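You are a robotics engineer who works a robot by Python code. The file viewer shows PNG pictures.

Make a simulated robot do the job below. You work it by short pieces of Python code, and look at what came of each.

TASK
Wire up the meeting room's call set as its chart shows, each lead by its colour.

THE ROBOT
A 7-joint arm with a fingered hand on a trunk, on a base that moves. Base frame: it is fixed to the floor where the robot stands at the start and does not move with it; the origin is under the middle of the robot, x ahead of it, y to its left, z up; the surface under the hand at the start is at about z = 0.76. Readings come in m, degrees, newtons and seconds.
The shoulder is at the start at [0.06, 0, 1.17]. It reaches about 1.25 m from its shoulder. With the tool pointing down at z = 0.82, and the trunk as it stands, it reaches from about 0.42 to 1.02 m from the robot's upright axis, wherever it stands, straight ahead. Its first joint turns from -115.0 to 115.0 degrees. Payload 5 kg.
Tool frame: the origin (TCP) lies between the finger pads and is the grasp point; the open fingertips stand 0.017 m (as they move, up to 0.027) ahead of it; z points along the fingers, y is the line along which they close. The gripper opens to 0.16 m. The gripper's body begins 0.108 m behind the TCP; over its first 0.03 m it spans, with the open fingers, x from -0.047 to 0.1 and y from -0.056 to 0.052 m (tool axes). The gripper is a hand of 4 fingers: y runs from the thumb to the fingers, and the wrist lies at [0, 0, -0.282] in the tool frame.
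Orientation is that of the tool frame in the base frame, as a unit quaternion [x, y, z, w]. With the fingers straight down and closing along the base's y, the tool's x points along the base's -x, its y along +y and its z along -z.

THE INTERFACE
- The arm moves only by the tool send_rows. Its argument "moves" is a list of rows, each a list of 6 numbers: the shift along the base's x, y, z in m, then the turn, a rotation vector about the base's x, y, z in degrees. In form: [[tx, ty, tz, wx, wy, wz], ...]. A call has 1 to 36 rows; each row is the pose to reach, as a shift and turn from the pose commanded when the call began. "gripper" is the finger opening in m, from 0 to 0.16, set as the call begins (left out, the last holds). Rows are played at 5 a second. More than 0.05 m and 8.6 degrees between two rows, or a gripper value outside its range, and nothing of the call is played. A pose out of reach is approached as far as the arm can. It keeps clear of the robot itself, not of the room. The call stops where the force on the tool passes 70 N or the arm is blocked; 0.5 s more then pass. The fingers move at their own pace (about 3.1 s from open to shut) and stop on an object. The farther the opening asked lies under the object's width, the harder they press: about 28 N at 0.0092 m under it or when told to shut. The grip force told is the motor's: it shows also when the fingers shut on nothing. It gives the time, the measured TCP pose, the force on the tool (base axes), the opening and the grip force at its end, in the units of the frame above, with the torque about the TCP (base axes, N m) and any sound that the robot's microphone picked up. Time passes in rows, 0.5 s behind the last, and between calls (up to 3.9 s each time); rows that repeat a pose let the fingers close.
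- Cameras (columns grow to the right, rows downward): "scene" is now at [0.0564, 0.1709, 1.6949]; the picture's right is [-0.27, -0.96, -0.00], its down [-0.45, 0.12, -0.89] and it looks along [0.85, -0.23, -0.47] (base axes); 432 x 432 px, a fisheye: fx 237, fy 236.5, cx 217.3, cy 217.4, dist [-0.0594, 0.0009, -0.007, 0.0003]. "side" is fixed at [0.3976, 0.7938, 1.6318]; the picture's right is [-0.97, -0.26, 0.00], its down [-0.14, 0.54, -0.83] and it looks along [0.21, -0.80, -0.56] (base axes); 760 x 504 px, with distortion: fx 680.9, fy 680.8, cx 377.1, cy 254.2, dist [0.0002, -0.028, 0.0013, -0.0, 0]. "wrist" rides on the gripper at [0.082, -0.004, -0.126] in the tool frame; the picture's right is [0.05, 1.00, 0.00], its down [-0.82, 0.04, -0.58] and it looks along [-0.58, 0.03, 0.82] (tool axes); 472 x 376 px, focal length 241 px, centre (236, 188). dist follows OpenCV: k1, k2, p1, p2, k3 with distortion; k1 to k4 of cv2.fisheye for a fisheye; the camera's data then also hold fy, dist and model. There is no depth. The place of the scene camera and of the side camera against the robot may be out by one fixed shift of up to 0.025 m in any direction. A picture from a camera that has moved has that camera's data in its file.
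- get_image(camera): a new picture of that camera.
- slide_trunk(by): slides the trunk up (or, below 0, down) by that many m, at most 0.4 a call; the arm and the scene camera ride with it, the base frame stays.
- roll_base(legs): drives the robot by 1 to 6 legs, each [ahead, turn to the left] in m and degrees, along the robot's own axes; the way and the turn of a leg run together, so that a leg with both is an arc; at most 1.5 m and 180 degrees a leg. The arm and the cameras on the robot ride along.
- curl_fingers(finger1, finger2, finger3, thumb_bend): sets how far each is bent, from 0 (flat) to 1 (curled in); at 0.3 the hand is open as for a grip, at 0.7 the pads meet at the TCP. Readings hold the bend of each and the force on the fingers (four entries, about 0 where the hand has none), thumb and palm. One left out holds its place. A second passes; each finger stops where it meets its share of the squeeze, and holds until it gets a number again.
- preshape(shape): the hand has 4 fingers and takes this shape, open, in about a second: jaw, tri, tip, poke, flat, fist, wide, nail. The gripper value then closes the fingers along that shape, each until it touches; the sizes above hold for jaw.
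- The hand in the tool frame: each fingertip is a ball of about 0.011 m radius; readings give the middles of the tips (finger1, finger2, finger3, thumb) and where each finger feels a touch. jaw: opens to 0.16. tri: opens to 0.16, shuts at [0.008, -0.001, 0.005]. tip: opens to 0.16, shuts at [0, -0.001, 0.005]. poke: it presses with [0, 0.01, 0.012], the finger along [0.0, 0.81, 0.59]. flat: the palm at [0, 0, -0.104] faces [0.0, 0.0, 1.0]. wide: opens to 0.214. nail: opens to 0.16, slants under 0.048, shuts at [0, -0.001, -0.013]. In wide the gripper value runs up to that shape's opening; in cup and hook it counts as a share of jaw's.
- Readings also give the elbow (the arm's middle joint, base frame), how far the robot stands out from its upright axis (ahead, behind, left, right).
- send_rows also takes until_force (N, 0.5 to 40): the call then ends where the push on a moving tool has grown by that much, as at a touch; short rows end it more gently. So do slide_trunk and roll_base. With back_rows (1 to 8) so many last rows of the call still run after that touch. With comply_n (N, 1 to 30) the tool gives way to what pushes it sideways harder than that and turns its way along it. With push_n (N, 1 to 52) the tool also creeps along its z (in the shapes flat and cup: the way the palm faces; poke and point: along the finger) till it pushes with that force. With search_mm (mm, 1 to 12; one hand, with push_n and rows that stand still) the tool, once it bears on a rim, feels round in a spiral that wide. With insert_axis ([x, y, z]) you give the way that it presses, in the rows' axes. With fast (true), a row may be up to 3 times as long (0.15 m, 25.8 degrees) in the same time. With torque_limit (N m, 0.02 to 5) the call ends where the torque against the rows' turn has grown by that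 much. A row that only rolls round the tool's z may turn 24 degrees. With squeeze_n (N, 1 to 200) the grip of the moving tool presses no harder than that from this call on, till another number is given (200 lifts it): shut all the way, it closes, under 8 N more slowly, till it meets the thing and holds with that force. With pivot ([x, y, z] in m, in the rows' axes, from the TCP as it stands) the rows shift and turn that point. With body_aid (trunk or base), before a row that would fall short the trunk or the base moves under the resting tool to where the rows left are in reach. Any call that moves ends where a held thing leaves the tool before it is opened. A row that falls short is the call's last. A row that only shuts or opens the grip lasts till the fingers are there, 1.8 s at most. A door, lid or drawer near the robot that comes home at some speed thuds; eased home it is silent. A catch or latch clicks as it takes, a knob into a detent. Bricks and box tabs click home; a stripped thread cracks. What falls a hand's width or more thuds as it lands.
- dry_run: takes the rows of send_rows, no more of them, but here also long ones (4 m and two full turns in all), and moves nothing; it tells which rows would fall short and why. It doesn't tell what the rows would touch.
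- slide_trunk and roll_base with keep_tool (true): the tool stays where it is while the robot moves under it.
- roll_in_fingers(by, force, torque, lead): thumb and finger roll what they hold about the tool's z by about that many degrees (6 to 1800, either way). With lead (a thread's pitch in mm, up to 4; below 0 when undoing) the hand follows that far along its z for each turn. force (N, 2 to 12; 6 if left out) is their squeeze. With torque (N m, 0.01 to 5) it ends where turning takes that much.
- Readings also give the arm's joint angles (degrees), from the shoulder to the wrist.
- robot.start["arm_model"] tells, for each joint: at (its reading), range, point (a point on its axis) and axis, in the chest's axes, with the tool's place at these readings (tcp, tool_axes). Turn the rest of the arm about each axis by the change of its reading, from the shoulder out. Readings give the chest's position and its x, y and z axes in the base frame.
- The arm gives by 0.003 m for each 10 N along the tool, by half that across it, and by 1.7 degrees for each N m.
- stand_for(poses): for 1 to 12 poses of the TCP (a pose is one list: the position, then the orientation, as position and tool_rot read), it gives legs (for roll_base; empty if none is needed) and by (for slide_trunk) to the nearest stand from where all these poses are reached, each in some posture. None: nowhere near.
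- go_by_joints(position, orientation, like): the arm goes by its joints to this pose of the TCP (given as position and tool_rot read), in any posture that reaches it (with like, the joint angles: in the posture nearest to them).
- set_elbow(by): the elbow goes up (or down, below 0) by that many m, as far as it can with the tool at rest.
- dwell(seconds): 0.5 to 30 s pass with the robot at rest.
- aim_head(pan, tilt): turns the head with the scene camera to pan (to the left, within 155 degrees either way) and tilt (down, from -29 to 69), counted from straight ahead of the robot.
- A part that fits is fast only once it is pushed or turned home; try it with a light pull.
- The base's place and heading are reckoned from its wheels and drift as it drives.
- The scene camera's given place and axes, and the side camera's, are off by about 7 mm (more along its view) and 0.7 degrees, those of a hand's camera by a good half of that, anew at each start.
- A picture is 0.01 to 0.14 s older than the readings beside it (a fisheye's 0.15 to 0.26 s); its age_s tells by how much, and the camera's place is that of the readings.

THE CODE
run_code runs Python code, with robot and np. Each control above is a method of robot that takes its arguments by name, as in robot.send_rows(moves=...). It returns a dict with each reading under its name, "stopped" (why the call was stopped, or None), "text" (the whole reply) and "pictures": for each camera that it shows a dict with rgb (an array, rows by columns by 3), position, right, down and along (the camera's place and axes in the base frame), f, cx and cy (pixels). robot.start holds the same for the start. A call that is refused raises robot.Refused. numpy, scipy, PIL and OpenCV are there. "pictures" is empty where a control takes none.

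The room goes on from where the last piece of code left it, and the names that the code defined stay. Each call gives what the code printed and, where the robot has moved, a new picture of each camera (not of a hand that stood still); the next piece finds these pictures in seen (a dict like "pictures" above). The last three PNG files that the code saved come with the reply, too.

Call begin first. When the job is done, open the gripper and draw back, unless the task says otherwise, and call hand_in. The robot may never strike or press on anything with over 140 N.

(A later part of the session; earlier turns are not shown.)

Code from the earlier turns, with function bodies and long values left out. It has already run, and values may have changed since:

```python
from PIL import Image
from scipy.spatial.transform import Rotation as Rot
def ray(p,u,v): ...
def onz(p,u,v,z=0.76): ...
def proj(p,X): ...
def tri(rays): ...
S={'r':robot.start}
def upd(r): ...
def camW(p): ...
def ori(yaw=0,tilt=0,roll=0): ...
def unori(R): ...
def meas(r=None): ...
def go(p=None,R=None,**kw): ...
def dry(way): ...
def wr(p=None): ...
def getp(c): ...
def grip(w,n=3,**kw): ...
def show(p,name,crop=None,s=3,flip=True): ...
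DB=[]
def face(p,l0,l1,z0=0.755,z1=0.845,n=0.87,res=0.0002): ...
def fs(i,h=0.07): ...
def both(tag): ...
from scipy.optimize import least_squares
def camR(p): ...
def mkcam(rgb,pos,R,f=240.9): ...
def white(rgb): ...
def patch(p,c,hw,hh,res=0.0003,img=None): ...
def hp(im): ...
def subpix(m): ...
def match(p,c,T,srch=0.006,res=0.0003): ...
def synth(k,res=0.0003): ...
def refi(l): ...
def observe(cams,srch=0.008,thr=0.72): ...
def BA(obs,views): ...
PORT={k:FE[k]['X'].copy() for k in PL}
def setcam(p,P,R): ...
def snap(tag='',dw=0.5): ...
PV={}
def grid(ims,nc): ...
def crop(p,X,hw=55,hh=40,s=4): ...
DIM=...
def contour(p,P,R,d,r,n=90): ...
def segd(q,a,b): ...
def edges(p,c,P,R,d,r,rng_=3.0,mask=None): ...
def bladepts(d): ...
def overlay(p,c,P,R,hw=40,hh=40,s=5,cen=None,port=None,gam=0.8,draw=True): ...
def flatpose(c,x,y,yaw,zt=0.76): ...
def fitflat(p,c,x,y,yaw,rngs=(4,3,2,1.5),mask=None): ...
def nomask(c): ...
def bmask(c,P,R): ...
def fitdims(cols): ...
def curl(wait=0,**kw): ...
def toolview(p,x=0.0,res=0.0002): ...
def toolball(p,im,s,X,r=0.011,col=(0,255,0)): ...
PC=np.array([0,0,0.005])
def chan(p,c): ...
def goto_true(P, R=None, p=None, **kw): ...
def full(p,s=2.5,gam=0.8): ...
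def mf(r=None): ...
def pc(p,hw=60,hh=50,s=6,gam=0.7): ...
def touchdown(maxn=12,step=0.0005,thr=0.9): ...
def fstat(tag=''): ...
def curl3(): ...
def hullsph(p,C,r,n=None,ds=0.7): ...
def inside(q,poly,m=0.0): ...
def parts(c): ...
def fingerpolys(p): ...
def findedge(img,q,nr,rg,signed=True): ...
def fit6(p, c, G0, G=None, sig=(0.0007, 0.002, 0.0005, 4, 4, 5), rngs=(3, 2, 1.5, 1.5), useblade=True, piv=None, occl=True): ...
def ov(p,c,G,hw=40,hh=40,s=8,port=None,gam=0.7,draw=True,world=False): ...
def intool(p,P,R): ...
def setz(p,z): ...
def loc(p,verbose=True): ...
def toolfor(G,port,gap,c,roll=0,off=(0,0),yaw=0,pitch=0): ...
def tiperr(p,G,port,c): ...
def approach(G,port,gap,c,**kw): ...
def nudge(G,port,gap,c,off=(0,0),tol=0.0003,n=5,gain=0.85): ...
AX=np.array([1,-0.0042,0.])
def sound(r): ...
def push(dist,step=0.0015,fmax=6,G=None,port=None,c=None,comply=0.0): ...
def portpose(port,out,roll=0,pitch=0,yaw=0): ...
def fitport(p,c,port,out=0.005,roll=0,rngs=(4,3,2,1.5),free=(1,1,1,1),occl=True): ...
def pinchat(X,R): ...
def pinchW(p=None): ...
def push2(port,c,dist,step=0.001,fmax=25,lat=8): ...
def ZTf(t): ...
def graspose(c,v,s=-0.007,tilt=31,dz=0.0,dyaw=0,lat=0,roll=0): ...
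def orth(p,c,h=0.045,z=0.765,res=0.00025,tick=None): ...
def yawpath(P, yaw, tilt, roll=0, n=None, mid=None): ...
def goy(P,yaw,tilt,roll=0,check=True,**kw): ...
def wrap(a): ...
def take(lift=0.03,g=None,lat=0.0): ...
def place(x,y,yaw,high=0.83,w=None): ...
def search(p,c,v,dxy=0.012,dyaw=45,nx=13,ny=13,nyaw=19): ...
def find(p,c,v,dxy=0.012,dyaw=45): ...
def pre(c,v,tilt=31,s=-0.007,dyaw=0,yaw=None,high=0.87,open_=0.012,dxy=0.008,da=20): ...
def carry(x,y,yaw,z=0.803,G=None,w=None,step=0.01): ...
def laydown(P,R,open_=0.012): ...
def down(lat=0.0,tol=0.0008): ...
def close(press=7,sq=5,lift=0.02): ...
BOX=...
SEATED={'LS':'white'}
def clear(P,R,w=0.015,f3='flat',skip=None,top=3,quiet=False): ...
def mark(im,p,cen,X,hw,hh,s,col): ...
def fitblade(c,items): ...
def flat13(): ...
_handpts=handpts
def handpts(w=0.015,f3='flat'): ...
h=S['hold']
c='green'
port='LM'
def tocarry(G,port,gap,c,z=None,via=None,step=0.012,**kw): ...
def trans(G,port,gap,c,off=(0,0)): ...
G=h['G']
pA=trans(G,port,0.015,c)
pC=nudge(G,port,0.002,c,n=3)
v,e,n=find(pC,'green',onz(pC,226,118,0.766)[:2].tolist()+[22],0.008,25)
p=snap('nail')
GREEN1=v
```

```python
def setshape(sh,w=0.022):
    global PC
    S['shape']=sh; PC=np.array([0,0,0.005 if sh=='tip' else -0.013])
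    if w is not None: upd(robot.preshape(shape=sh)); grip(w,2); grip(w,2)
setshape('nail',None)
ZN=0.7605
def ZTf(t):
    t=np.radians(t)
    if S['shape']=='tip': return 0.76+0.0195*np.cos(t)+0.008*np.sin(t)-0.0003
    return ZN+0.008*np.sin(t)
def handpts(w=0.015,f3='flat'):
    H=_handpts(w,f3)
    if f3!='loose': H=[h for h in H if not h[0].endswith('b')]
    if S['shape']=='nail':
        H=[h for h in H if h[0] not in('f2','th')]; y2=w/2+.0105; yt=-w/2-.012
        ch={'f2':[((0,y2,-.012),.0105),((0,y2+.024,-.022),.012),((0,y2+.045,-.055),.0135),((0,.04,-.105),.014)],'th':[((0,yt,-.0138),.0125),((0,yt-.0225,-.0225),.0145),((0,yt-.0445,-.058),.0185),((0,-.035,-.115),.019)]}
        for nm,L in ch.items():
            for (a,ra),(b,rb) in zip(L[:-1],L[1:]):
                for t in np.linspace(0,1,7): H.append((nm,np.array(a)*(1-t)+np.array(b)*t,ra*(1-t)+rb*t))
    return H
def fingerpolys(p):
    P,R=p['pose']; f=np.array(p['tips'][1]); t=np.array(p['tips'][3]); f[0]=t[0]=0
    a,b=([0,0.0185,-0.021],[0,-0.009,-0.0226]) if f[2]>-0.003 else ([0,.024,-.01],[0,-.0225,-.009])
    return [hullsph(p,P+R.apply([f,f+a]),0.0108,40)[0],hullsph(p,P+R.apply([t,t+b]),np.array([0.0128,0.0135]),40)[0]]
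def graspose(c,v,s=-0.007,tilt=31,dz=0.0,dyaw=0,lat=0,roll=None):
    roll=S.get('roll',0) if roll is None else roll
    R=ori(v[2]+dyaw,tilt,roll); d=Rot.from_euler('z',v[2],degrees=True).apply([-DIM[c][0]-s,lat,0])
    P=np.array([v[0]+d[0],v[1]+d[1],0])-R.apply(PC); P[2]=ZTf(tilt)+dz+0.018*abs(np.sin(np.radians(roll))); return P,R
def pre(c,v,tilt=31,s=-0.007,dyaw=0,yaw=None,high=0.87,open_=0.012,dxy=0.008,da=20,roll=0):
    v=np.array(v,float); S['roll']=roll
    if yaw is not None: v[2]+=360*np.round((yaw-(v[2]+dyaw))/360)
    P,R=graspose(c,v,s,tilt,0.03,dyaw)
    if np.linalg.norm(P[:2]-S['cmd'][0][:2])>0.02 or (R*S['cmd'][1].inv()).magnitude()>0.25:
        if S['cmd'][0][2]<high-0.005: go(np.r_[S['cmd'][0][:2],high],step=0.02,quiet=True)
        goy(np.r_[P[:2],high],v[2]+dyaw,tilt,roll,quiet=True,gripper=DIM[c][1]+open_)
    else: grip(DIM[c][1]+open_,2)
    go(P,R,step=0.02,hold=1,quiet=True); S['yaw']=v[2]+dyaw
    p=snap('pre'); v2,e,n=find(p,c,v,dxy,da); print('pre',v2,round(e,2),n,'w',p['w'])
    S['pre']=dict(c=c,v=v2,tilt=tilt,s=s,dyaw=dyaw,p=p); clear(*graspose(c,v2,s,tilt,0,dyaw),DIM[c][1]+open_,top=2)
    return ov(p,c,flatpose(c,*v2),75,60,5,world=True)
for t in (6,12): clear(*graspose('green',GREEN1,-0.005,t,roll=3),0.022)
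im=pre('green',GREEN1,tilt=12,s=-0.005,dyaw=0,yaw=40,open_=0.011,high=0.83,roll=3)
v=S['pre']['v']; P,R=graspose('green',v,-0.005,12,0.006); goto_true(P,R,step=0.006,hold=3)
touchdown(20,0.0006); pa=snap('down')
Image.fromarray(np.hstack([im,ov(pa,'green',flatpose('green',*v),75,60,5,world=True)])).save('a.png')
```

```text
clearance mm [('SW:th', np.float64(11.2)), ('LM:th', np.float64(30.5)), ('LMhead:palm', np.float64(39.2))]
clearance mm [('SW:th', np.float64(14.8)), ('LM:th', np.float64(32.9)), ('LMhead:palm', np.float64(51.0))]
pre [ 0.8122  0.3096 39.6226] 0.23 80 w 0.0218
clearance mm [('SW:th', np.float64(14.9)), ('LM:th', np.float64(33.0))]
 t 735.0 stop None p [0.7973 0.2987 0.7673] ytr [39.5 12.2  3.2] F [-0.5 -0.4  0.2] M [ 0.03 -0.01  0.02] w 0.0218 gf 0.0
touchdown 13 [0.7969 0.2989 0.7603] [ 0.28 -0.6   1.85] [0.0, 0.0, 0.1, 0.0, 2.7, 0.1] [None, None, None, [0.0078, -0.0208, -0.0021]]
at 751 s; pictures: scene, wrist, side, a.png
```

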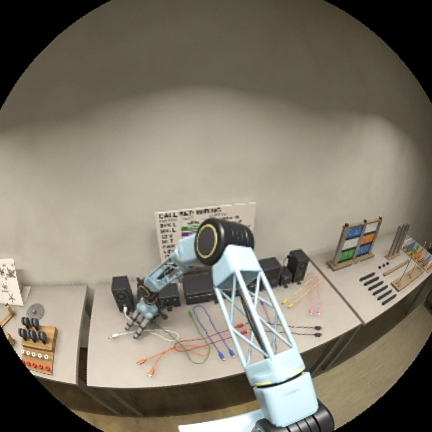

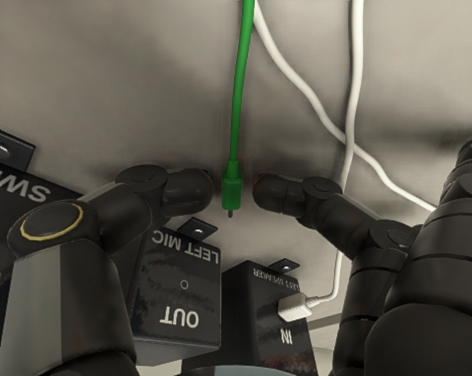

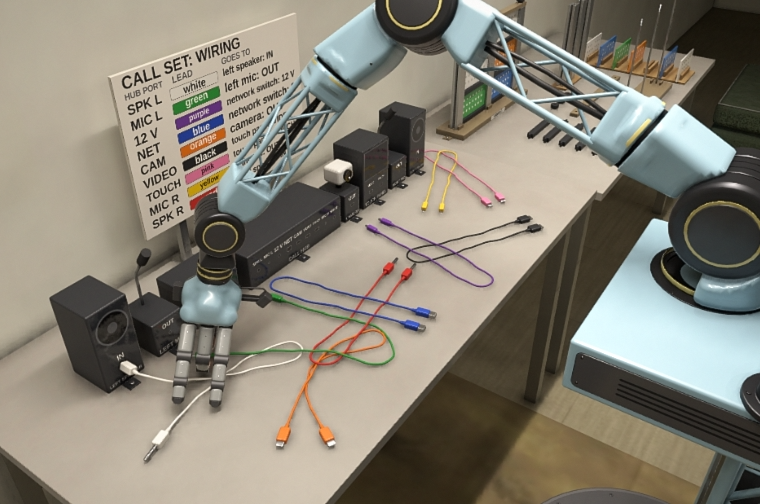

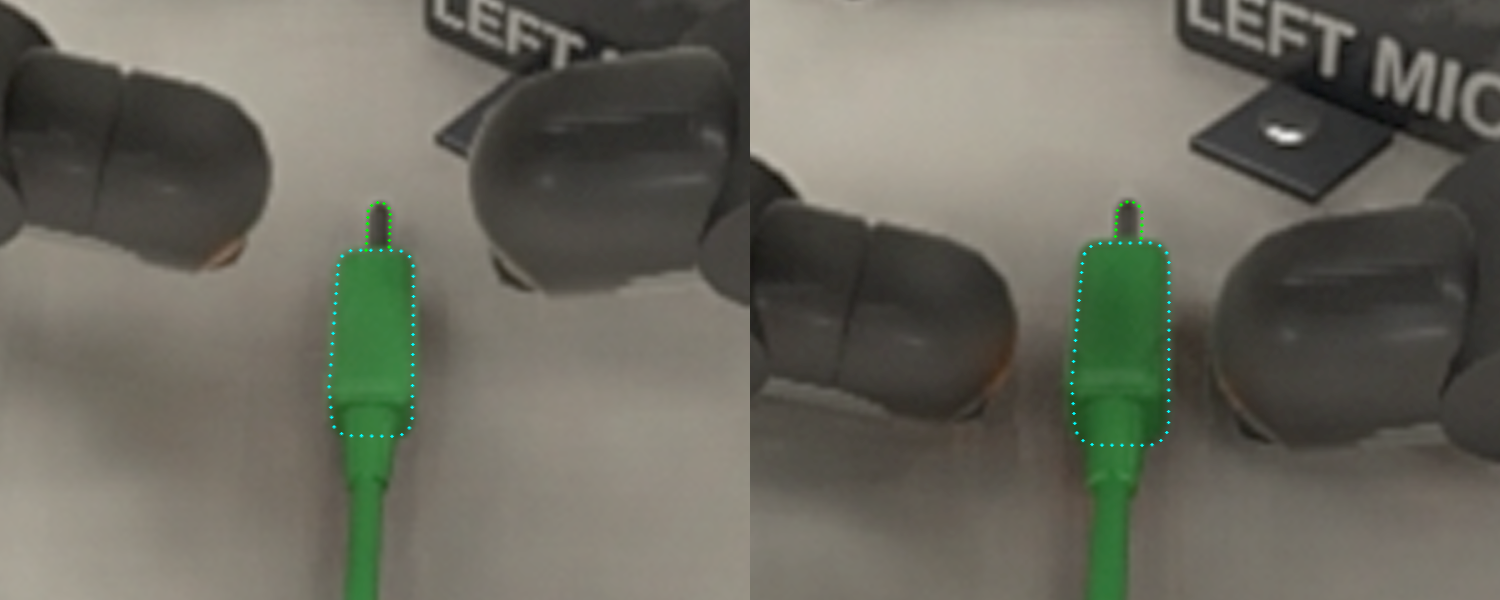

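```python
ZN=0.758
def ZTf(t):
    t=np.radians(t)
    if S['shape']=='tip': return 0.76+0.0195*np.cos(t)+0.008*np.sin(t)-0.0003
    return ZN+0.008*np.sin(t)+0.02*abs(np.sin(np.radians(S.get('roll',0))))
def graspose(c,v,s=-0.007,tilt=31,dz=0.0,dyaw=0,lat=0,roll=None):
    roll=S.get('roll',0) if roll is None else roll
    R=ori(v[2]+dyaw,tilt,roll); d=Rot.from_euler('z',v[2],degrees=True).apply([-DIM[c][0]-s,lat,0])
    P=np.array([v[0]+d[0],v[1]+d[1],0])-R.apply(PC); P[2]=ZTf(tilt)+dz; return P,R
def lifted(lift=0.02):
    h=S['hold']; c=h['c']
    r=go(S['cmd'][0]+[0,0,0.006],step=0.0015,hold=1,quiet=True)
    if not r['stopped']: r=go(S['cmd'][0]+[0,0,lift],step=0.004,hold=1,quiet=True)
    fstat('lift'); p1=snap('lift'); h['p1']=p1
    if r['stopped'] or S['r']['finger forces'][1]<0.8: print('NOT HELD'); h['held']=False; return np.hstack([pc(h['pa']),pc(p1)])
    h['held']=True; G=fit6(p1,c,h['G0'],sig=(0.001,0.002,0.0007,5,4,5)); h['G']=G
    fb=G[1].inv().apply(np.array(p1['tips'][1])*[0,1,1]-G[0])+[DIM[c][0],0,0]; tb=G[1].inv().apply(np.array(p1['tips'][3])*[0,1,1]-G[0])+[DIM[c][0],0,0]
    print('balls from rear centre (mm)',(fb*1000).round(1),(tb*1000).round(1),'hand vs plug ytr',unori(G[1].inv()).round(1))
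    return np.hstack([ov(h['pa'],c,h['G0'],35,35,7),ov(p1,c,G,35,35,7)])
def closen(sq=10,lift=0.02):
    grip(0.0,1,squeeze_n=sq); upd(robot.dwell(seconds=1.5)); fstat('closed'); return lifted(lift)
setz(pa,ZTf(12)-0.0002); va,e,n=fitflat(pa,'green',*v,rngs=(3,2,1.5)); G0=intool(pa,*flatpose('green',*va)); print(va,G0[1].inv().apply(PC-G0[0]))
S['hold']=dict(c='green',G0=G0,G=G0,pa=pa)
go(S['cmd'][0]+[0,0,0.0004],quiet=True)
Image.fromarray(closen(10)).save('a.png')
```

```text
[ 0.8119  0.3097 38.7061] [-0.0207 -0.0001  0.0074]
closed bend [0.13, 0.73, 0.25, 0.59] ff [3.5, 7.8, 0.0, 0.1, 8.0, 0.1] tips [0.0003, 0.0132, -0.0126] [0.0001, -0.017, -0.0139] touch [[0.0312, 0.1122, 0.0023], [0.0001, 0.0056, -0.0115], None, [0.0003, -0.007, -0.0123]] F [-1.4  1.3  3.1]
lift bend [0.26, 0.73, 0.25, 0.59] ff [0.0, 8.0, 0.1, 0.0, 8.1, 0.0] tips [0.0003, 0.0132, -0.0126] [0.0001, -0.017, -0.0139] touch [None, [0.0003, 0.0055, -0.0113], None, [-0.0009, -0.007, -0.0119]] F [ 0.1  0.6 -0.7]
fit6 d(mm) [ 0.27 -0.35  0.17] rot(r,p,y) [-2.8  1.3 -0.3] res 0.25 n 37 23
balls from rear centre (mm) [ 5.8 13.4  8.2] [  6.1 -16.8   6.5] hand vs plug ytr [ 1.2 13.5  5.7]
at 758 s; pictures: scene, wrist, side, a.png
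```

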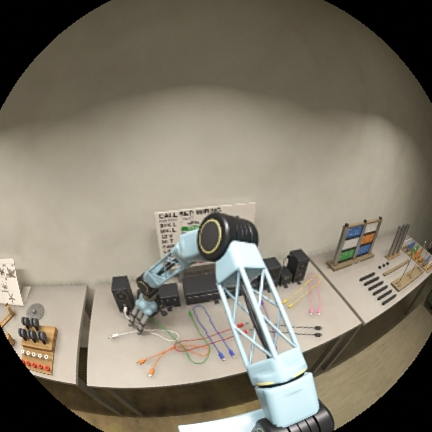

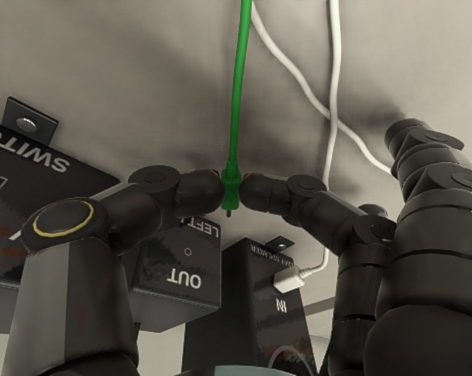

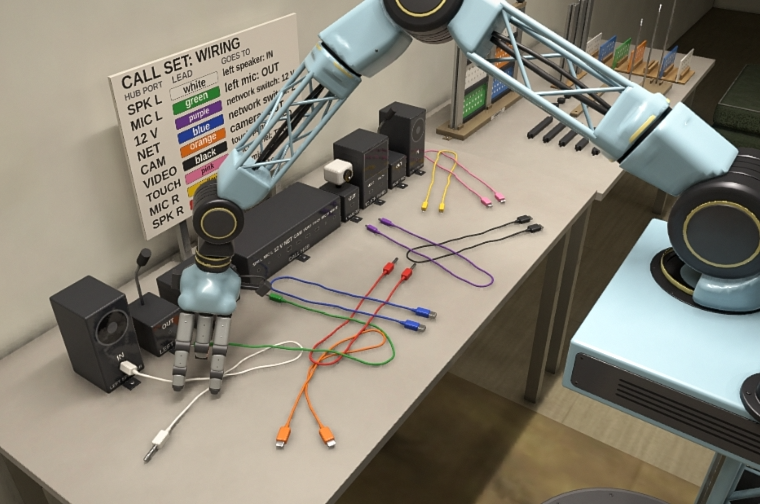

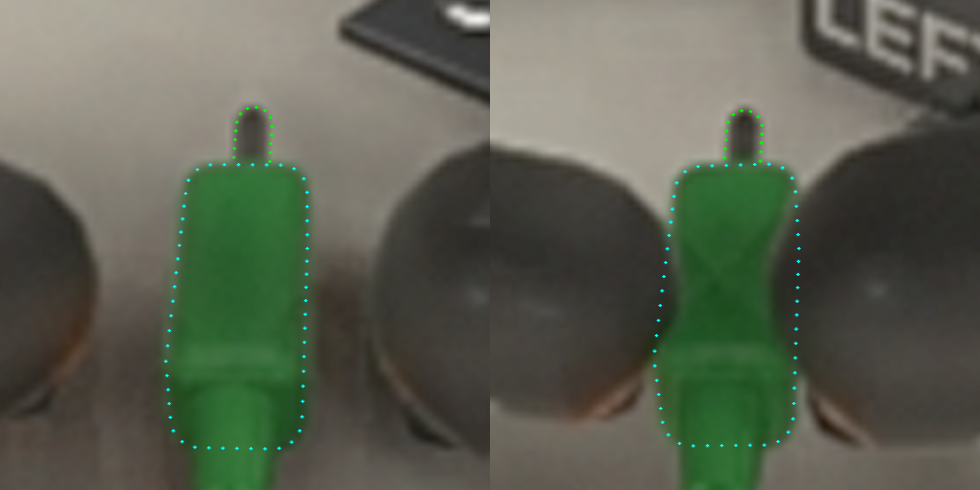

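```python
def flat13():
    for k in range(6):
        curl(0,finger1=0.0,finger3=0.0)
        if max(S['r']['bend'][0],S['r']['bend'][2])<=0.02: break
    fstat('flat')
flat13()
h=S['hold']; c='green'; G=h['G']; port='LM'
for yaw,pitch,roll in((3,0,0),(4,0,0),(5,0,0),(4,0,10),(4,0,25),(4,3,10),(4,-3,10)):
    print(yaw,pitch,roll,end=' '); clear(*toolfor(G,port,-0.007,c,roll=roll,yaw=yaw,pitch=pitch),0.008)
```

```text
flat bend [0.02, 0.73, 0.01, 0.59] ff [0.0, 8.0, 0.1, 0.0, 8.0, 0.0] tips [0.0003, 0.0132, -0.0126] [0.0001, -0.017, -0.0139] touch [None, [0.0001, 0.0044, -0.0115], None, [0.0004, -0.0073, -0.0124]] F [-0.  -0.1 -0.3]
3 0 0 clearance mm [('LS:f3', np.float64(-3.5)), ('plugLS:f3', np.float64(12.4)), ('LM:th', np.float64(13.1))]
4 0 0 clearance mm [('LS:f3', np.float64(-1.3)), ('plugLS:f3', np.float64(12.3)), ('LM:th', np.float64(12.5))]
5 0 0 clearance mm [('LS:f3', np.float64(0.8)), ('LM:th', np.float64(11.9)), ('SW:th', np.float64(11.9))]
4 0 10 clearance mm [('LS:f3', np.float64(-1.8)), ('SW:th', np.float64(12.3)), ('LM:th', np.float64(12.6))]
4 0 25 clearance mm [('LS:f3', np.float64(-2.9)), ('SW:th', np.float64(12.1)), ('LM:th', np.float64(12.6))]
4 3 10 clearance mm [('LS:f3', np.float64(0.8)), ('LM:th', np.float64(12.8)), ('SW:th', np.float64(13.3))]
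4 -3 10 clearance mm [('LS:f3', np.float64(-4.4)), ('SW:th', np.float64(11.3)), ('LM:th', np.float64(12.3))]
at 760 s; pictures: scene, wrist, side
```

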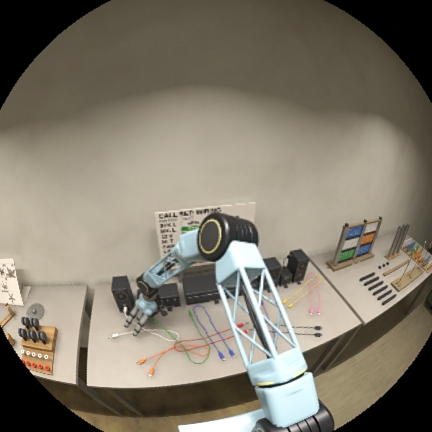

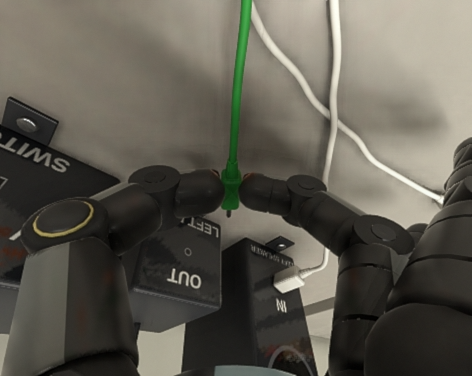

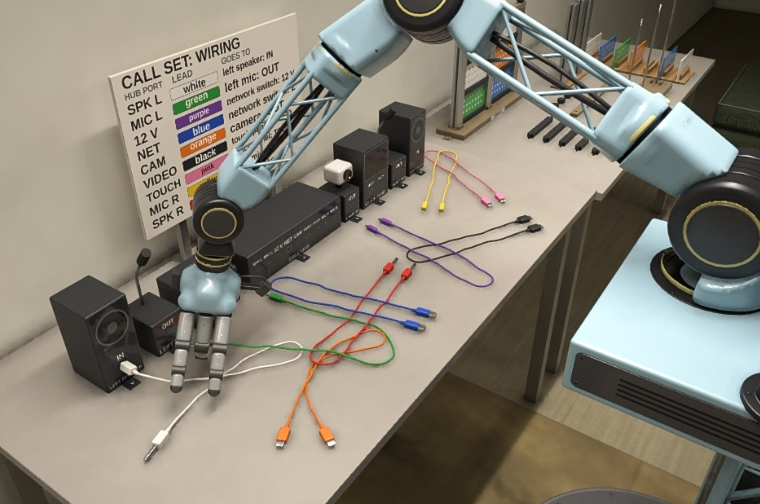

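```python
go(S['cmd'][0]+[-0.02,0,0.01],step=0.008,quiet=True)
p=tocarry(G,port,0.06,c,z=0.80,yaw=4.5,pitch=1.5,roll=3); G=h['G']
pA=trans(G,port,0.015,c)
pB=trans(G,port,0.004,c); pC=nudge(G,port,0.002,c,n=3); clear(pC['pose'][0]+AX*0.009,pC['pose'][1],0.008); fstat()
Image.fromarray(grid([ov(x,c,G,22,36,9,port=port,draw=d,gam=0.55) for x,d in((p,1),(pA,1),(pC,1),(pC,0))],4)).save('a.png')
```

```text
carried bend [0.02, 0.74, 0.03, 0.59] ff [0.0, 8.0, 0.1, 0.0, 8.2, 0.1] tips [0.0003, 0.0132, -0.0126] [0.0001, -0.017, -0.0139] touch [None, [-0.0003, 0.0045, -0.0109], None, [0.0004, -0.0071, -0.0123]] F [-0.2  0.6 -0.2]
loc 3 shift [ 0.38 -0.27  0.29] res 0.05 ['L_LM', 'N1_-1', 'N1_1']
fit6 d(mm) [-0.44 -0.06 -0.23] rot(r,p,y) [-4.2 -0.9 -0.4] res 0.26 n 38 18
tip-port mm [-61.     0.09  -0.85] ypr [4.2 3.7 1.2]
loc: too few 1
tip-port mm [-14.51  -1.15   0.35] ypr [3.7 3.7 1.7]
tip-port mm [-4.22  0.2   0.27] ypr [3.7 3.8 1.6]
tip-port mm [-1.95 -0.17 -0.16] ypr [3.7 3.7 1.5]
clearance mm [('LS:f3', np.float64(-0.5)), ('LM:th', np.float64(12.1)), ('SW:th', np.float64(12.7))]
 bend [0.02, 0.74, 0.03, 0.59] ff [0.1, 7.9, 0.1, 0.0, 8.0, 0.1] tips [0.0003, 0.0132, -0.0126] [0.0001, -0.017, -0.0139] touch [None, [0.0002, 0.0052, -0.0107], None, [0.0005, -0.007, -0.0121]] F [-0.1 -0.1 -0.2]
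at 769 s; pictures: scene, wrist, side, a.png
```

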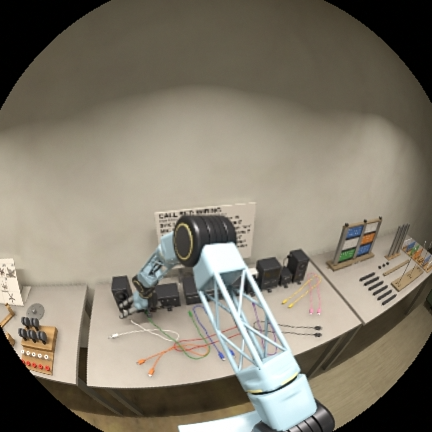

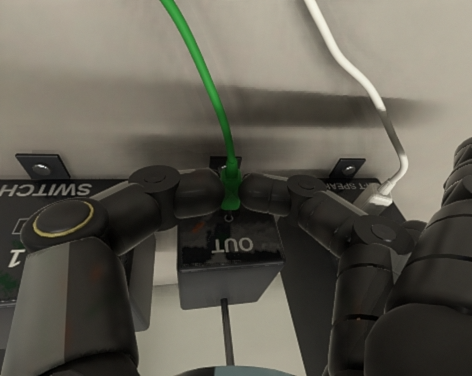

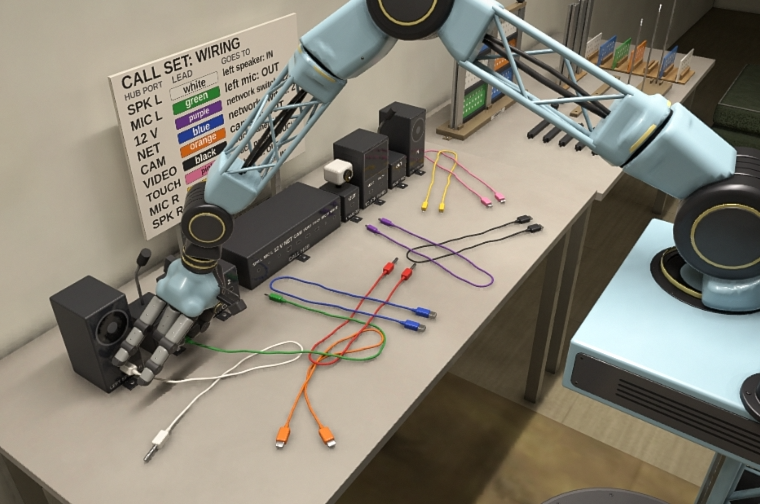

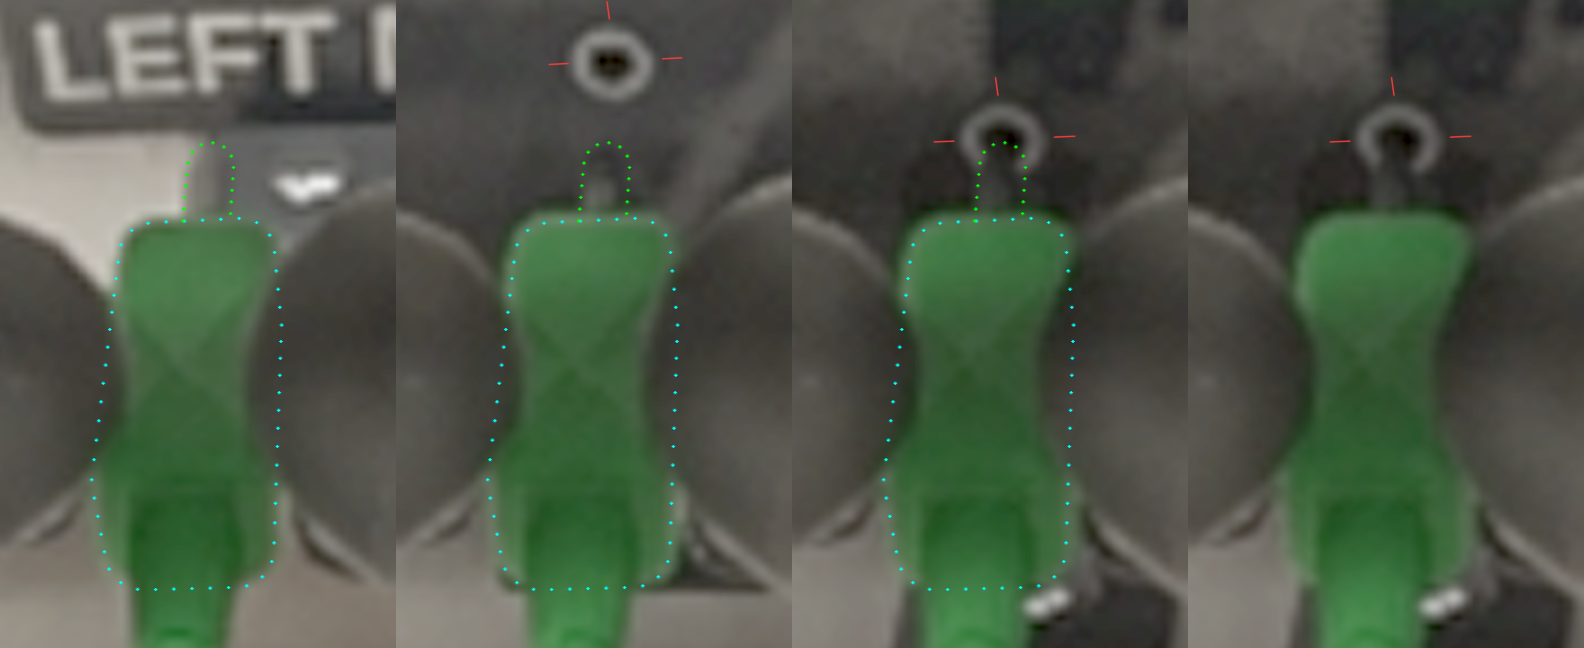

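```python
def push(dist,step=0.001,fmax=4,G=None,port=None,c=None,half=0.5,lat=3):
    R=meas()[1]*G[1]; ax=R.apply([1,0,0]); d=(AX*(1-half)+ax*half)*step; out=[]; ok=True
    for k in range(int(round(dist/step))):
        r=go(S['cmd'][0]+d,hold=3,quiet=True); f=mf(); snd=sound(r); ff=r['finger forces']
        P,R=meas(); e=((P+R.apply(G[0]+G[1].apply([DIM[c][3],0,0]))-PORT[port])*1000)
        out.append('%.1f:[%.1f %.1f %.1f] f2 %.1f th %.1f%s%s'%(e[0],*f,ff[1],ff[4],' F3 %.1f'%ff[2] if ff[2]>0.4 else '',snd or ''))
        if -f[0]>fmax or np.hypot(f[1],f[2])>lat or r['stopped'] or ff[2]>1.5 or ff[0]>2: ok=False; break
    print(' | '.join(out)); return ok
go(S['cmd'][0]+[0,0,0.0003],quiet=True)
push(0.010,0.001,4,G,port,c)
p=snap('in'); loc(p); tiperr(p,G,port,c); fstat()
Image.fromarray(np.hstack([ov(p,c,G,22,36,9,port=port,draw=d,gam=0.55) for d in(1,0)])).save('a.png')
```

```text
-1.3:[-0.1 0.1 -0.1] f2 7.9 th 8.0 | -1.1:[-0.4 -0.5 -0.2] f2 7.8 th 7.9 | -0.9:[-0.3 -0.1 -0.1] f2 7.8 th 7.9 | 1.8:[-0.7 -0.5 0.1] f2 7.7 th 8.1 | 1.8:[-0.5 -0.4 -0.1] f2 7.6 th 8.0 | 2.0:[-2.1 -0.4 0.1] f2 7.9 th 8.2 | 4.0:[-3.3 -1.0 0.1] f2 7.7 th 8.5 | 4.8:[-3.8 -0.5 0.7] f2 8.3 th 8.6 | 5.1:[-5.6 -0.6 0.4] f2 8.7 th 8.6
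loc 3 shift [-0.21 -0.53  0.44] res 0.04 ['L_LM', 'N0_-1', 'N2_1']
tip-port mm [ 4.42 -0.24  0.31] ypr [3.7 3.7 1.6]
 bend [0.02, 0.74, 0.03, 0.59] ff [0.0, 8.8, 0.1, 0.0, 8.6, 0.1] tips [0.0003, 0.0132, -0.0126] [0.0001, -0.017, -0.0139] touch [None, [-0.0004, 0.0047, -0.0114], None, [-0.001, -0.0067, -0.0121]] F [-5.5 -0.4  0.7]
at 778 s; pictures: scene, wrist, side, a.png
```

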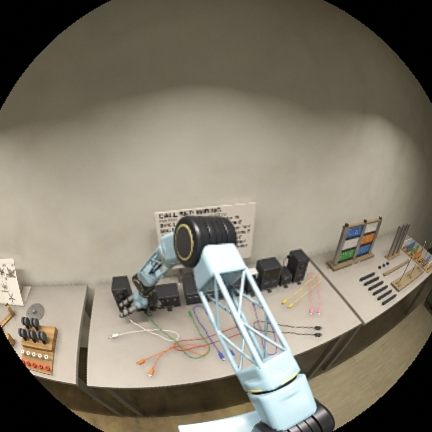

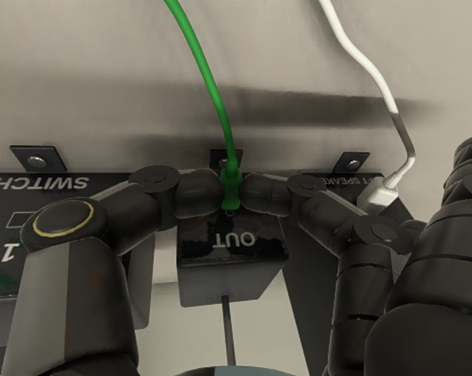

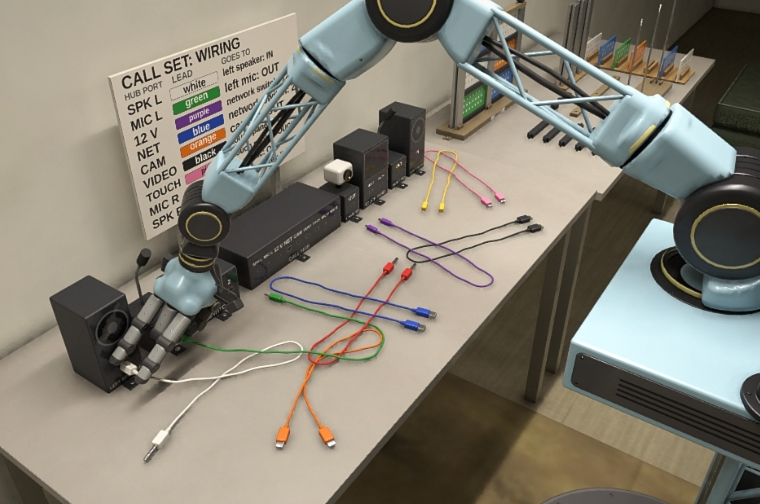

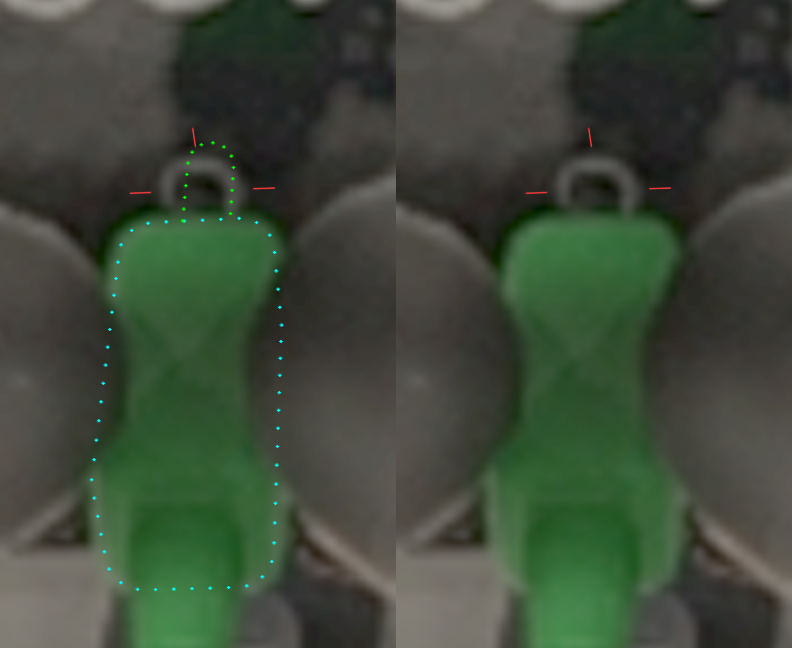

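```python
push(0.004,0.001,7.5,G,port,c)
p=snap('in'); loc(p); tiperr(p,G,port,c); fstat()
Image.fromarray(np.hstack([ov(p,c,G,22,36,9,port=port,draw=d,gam=0.55) for d in(1,0)])).save('a.png')
out=[]
for k in range(8):
    go(S['cmd'][0]-AX*0.0007,hold=3,quiet=True); f=mf(); out.append(f.round(1).tolist())
    if f[0]>1.0: break
print(out)
p=snap('in'); loc(p); tiperr(p,G,port,c)
```

```text
6.1:[-6.0 -0.7 1.1] f2 8.7 th 8.8 | 6.1:[-5.7 -0.6 1.0] f2 8.7 th 8.6 F3 0.5 | 7.9:[-6.2 -0.3 0.7] f2 8.8 th 8.7 F3 1.1 | 8.2:[-8.7 -1.1 1.3] f2 8.6 th 9.0 F3 1.6
loc 3 shift [ 0.01 -0.06  0.28] res 0.02 ['L_LM', 'N0_-1', 'N2_1']
tip-port mm [7.59 1.04 1.16] ypr [4.  3.9 1.7]
 bend [0.01, 0.74, 0.04, 0.59] ff [0.1, 8.7, 1.7, 0.0, 9.0, 0.0] tips [0.0003, 0.0132, -0.0126] [0.0001, -0.017, -0.0139] touch [None, [0.0011, 0.0057, -0.0123], [-0.0384, 0.1192, -0.0095], [0.0, -0.0072, -0.0113]] F [-8.5 -0.8  1. ]
[[-7.0, -0.7, 0.8], [-5.3, -1.2, 1.6], [-5.0, -0.9, 1.6], [-1.5, 0.9, 2.1], [-0.5, 0.2, 1.1], [2.3, 1.4, 0.6]]
loc 3 shift [-0.58 -0.46  0.52] res 0.03 ['L_LM', 'N0_-1', 'N2_1']
tip-port mm [6.46 0.69 0.63] ypr [3.9 3.8 1.6]
at 788 s; pictures: scene, wrist, side, a.png
```

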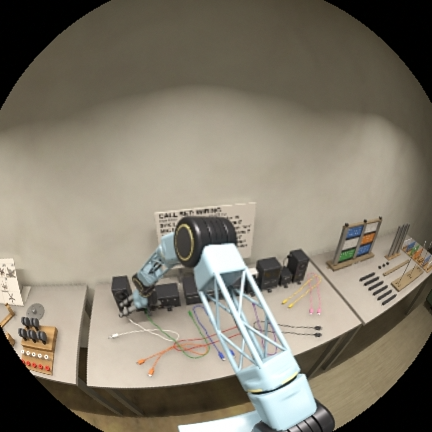

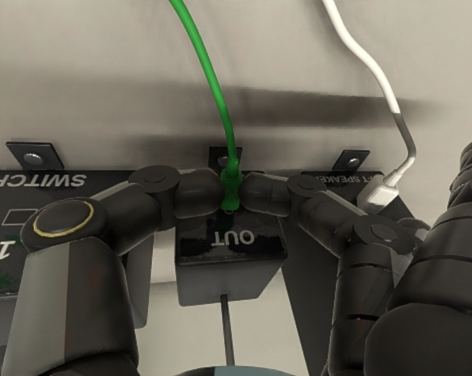

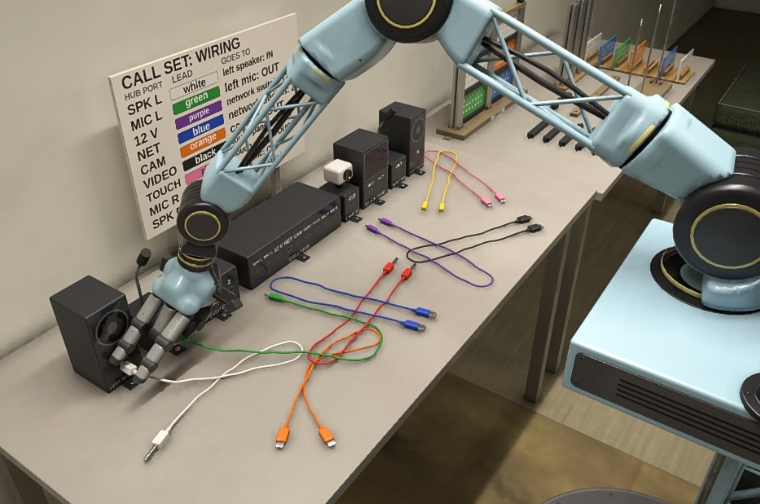

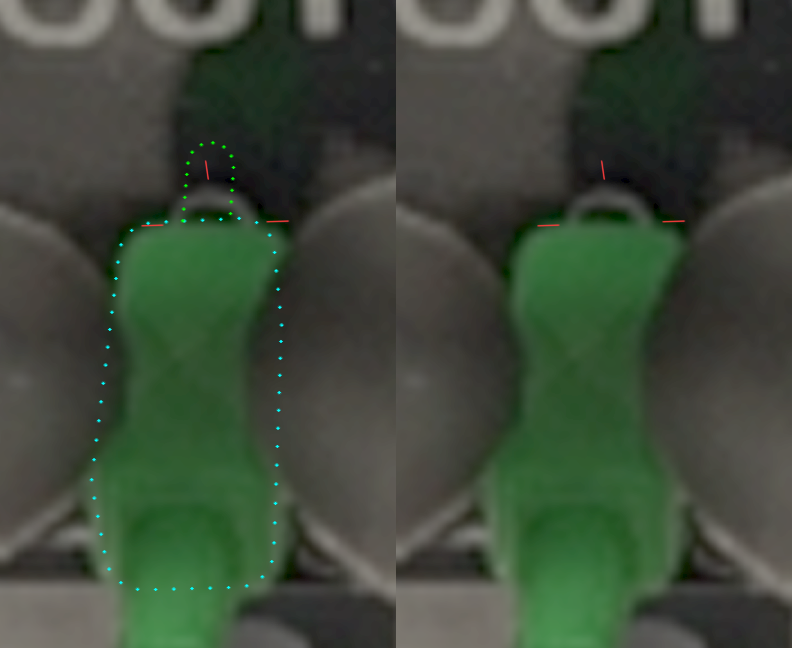

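```python
def relax(n=4):
    for k in range(n):
        go(hold=3,quiet=True); f=mf()
        if np.linalg.norm(f)<0.8: break
        go(S['cmd'][0]+np.clip(f*0.0003,-0.001,0.001),quiet=True)
def release(c,w=None):
    relax(); grip(w or DIM[c][1]+0.008,2); fstat('open')
    go(S['cmd'][0]+[-0.004,0,0.022],step=0.004,quiet=True); go(S['cmd'][0]+[-0.03,0,0.015],step=0.01,quiet=True)
def behind(port,c,out=0.007,roll=0,tilt=31,yaw=2,hroll=0):
    R=ori(yaw,tilt,hroll)
    if S['shape']!='tip':
        go(np.array([PORT[port][0]-0.09,PORT[port][1],0.85]),R,step=0.015,quiet=True); setshape('tip',0.016)
    else: grip(0.016,2)
    S['roll']=0; S['yaw']=yaw
    go(pinchat(PORT[port]+[-out-0.028-0.022,0,0.022],R),R,step=0.012,hold=1,quiet=True)
    p=snap('behind'); loc(p); b=fitport(p,c,port,out,roll); S['beh']=dict(b=b,R=R,p=p)
    return ov(p,c,portpose(port,*b),35,40,7,port=port,world=True,gam=0.6)
def fitport(p,c,port,out=0.005,roll=0,rngs=(5,4,3,2,1.5),occl=True,sp=None):
    x=np.array([out,roll,0,0.]); fp=fingerpolys(p) if occl else []; body,blade,rl=parts(c); ch=chan(p,c) if c!='white' else p['rgb'].astype(np.float32).mean(2)
    sp=sp or (1.0 if out<0.002 else 4.0); x0=x.copy(); sig=np.array([0.02,40 if DIM[c][6] else 2,sp,sp])
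    for rg in rngs:
        P,R=portpose(port,*x); B=hullsph(p,P+R.apply(body[0]),body[1],ds=1.0); C=hullsph(p,P+R.apply(rl[0]),rl[1],30)
        ok=~inside(B[0],C[0],1.2)
        for f in fp: ok&=~inside(B[0],f,1.5)
        e,gm=findedge(ch,B[0],B[1],rg,c!='black'); ok&=gm>(5 if c!='black' else 3)
        E,N,XL=e[ok],B[1][ok],R.inv().apply(B[2][ok]-P)
        def f(z):
            P,R=portpose(port,*z[:4]); return np.r_[(((proj(p,P+R.apply(XL))-E)*N).sum(1)+z[4])/0.4,(z[:4]-x0)/sig,z[4]/0.3]
        s=least_squares(f,np.r_[x,0],loss='soft_l1',x_scale=[.001,5,1,1,.2]); x=s.x[:4]
    print('fitport',port,'out mm %.1f roll %.1f pitch %.1f yaw %.1f'%(x[0]*1000,*x[1:]),'res',np.median(abs(s.fun[:-5])*.4).round(2),len(E))
    return x
release(c)
Image.fromarray(behind('LM',c,0.008)).save('a.png')
```

```text
open bend [0.01, 0.71, 0.02, 0.55] ff [0.0, 0.0, 0.1, 0.0, 0.0, 0.0] tips [-0.0001, 0.0198, -0.0118] [-0.0004, -0.023, -0.014] touch None F [-0.1  0.1  0.4]
loc 7 shift [-0.62 -0.03  0.45] res 0.06 ['L_LM', 'L_SW2', 'N0_-1', 'N1_-1', 'N1_1', 'N2_-1', 'N2_1']
fitport LM out mm 9.1 roll 4.4 pitch -2.1 yaw 3.4 res 0.08 56
at 804 s; pictures: scene, wrist, side, a.png
```

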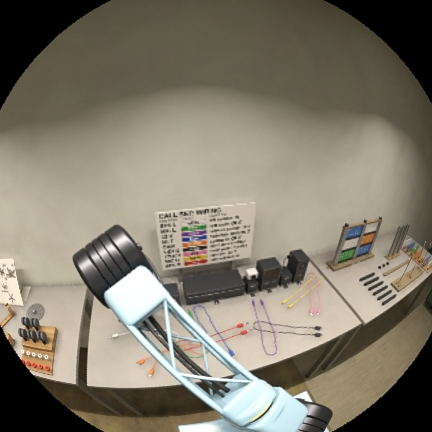

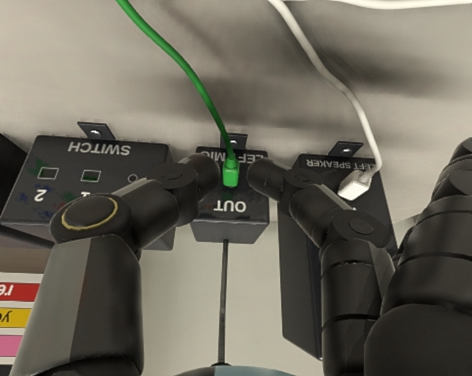

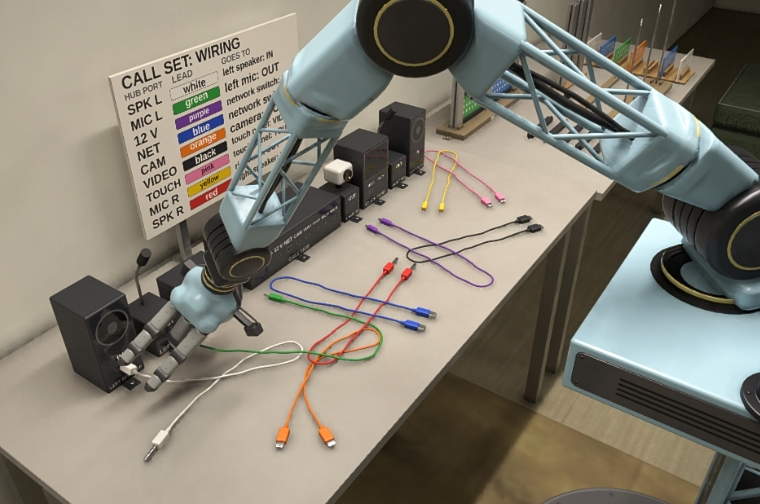

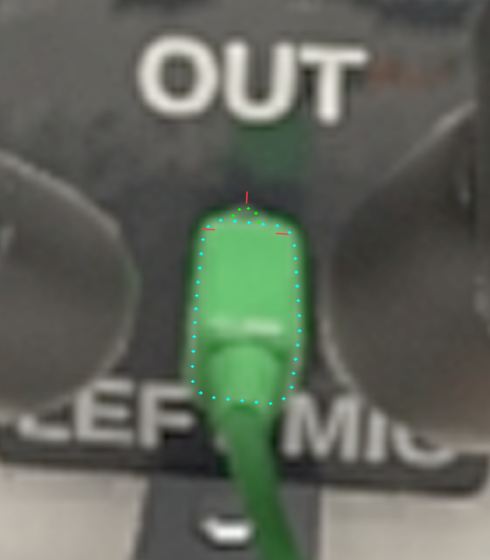

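```python
def seat(port,c,fmax=22,maxd=0.034,gap=0.007,dz=0.0005,fend=13):
    b,R,p=[S['beh'][k] for k in('b','R','p')]
    Pp,Rp=portpose(port,*b); X0=Pp+Rp.apply([-0.028-0.0155,0,0])+[0,0,dz]
    ax0=PORT[port]+[-0.037,0.00015,dz]
    clear(pinchat(ax0,R),R,0.005,skip=port,top=2)
    goto_true(pinchat(X0+[0,0,0.012],R),step=0.006,p=p,quiet=True); goto_true(pinchat(X0,R),step=0.004,hold=2,p=p,quiet=True)
    p=snap('str'); loc(p,False); goto_true(pinchat(X0,R),step=0.004,hold=1,p=p,quiet=True)
    grip(gap,2,squeeze_n=6); p0=snap('str'); loc(p0,False); cur=pinchW(p0); print('start',((cur-PORT[port])*1000).round(1),mf().round(1))
    d=ax0-cur; d=d/d[0]; d[1:]=np.clip(d[1:],-0.3,0.3); out=[]; snapped=False; trav=0; n_after=0; lat_left=abs(ax0[0]-cur[0])
    while trav<maxd:
        st=0.0015 if -mf()[0]<3 else 0.001
        r=go(S['cmd'][0]+(d if trav<lat_left else AX)*st,hold=3,quiet=True); trav+=st; f=mf(); snd=sound(r); ff=r['finger forces']; x=(pinchW()-PORT[port])*1000
        out.append('%.1f:[%.1f %.1f %.1f]%s%s'%(x[0],*f,' F3 %.1f'%ff[2] if ff[2]>0.4 else '',snd or ''))
        if snd: snapped=True
        if snapped: n_after+=1
        if (snapped and (-f[0]>fend and n_after>=3)) or -f[0]>fmax or np.hypot(f[1],f[2])>6 or r['stopped'] or ff[2]>3 or x[0]<-80 or x[0]>-32: break
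    print(' | '.join(out)); fstat('end'); p1=snap('str')
    return snapped,np.hstack([pc(p0,50,45,5),pc(p1,50,45,5)])
def finish(port,c,roll=0):
    go(S['cmd'][0]+[-0.008,0,0],step=0.003,quiet=True); grip(0.018,2)
    go(S['cmd'][0]+[-0.008,0,0.024],step=0.005,quiet=True)
    p=snap('look'); loc(p,False); b=fitport(p,c,port,0.0,roll,rngs=(3,2,1.5)); SEATED[port]=c
    return ov(p,c,portpose(port,0,*b[1:]),35,45,5,port=port,world=True,gam=0.6)
ok,im=seat('LM',c)
if ok: im=np.hstack([im,finish('LM',c)])
Image.fromarray(im).save('a.png')
```

```text
clearance mm [('LS:f3', np.float64(14.9)), ('plugLS:f3', np.float64(17.2))]
start [-52.   -2.7   2.2] [ 0.1 -0.1 -0.2]
-51.8:[0.3 0.1 -0.3] | -49.7:[-0.2 0.1 -0.1] | -47.5:[0.2 0.1 -0.3] | -46.4:[0.0 0.3 -0.3] | -44.9:[0.4 -0.2 -0.1] | -42.3:[-0.6 0.2 -0.4] | -42.5:[-0.7 0.3 -0.0] | -39.5:[-1.7 -0.0 0.0] | -38.2:[-1.9 -0.6 0.2] | -37.2:[-1.9 -0.1 -0.1] | -36.4:[-3.0 -0.6 0.1] | -36.4:[-3.0 -0.2 0.2] | -33.0:[-0.9 -0.5 0.0] | -31.7:[-2.8 -0.0 -0.0]
end bend [0.02, 0.68, 0.03, 0.68] ff [0.1, 2.1, 0.1, 0.0, 2.7, 0.1] tips [0.0002, 0.0137, 0.0062] [-0.0003, -0.0158, 0.0047] touch [None, [-0.0004, 0.0067, 0.0058], None, [0.0003, -0.0056, 0.0049]] F [-2.8 -0.  -0. ]
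at 823 s; pictures: scene, wrist, side, a.png
```

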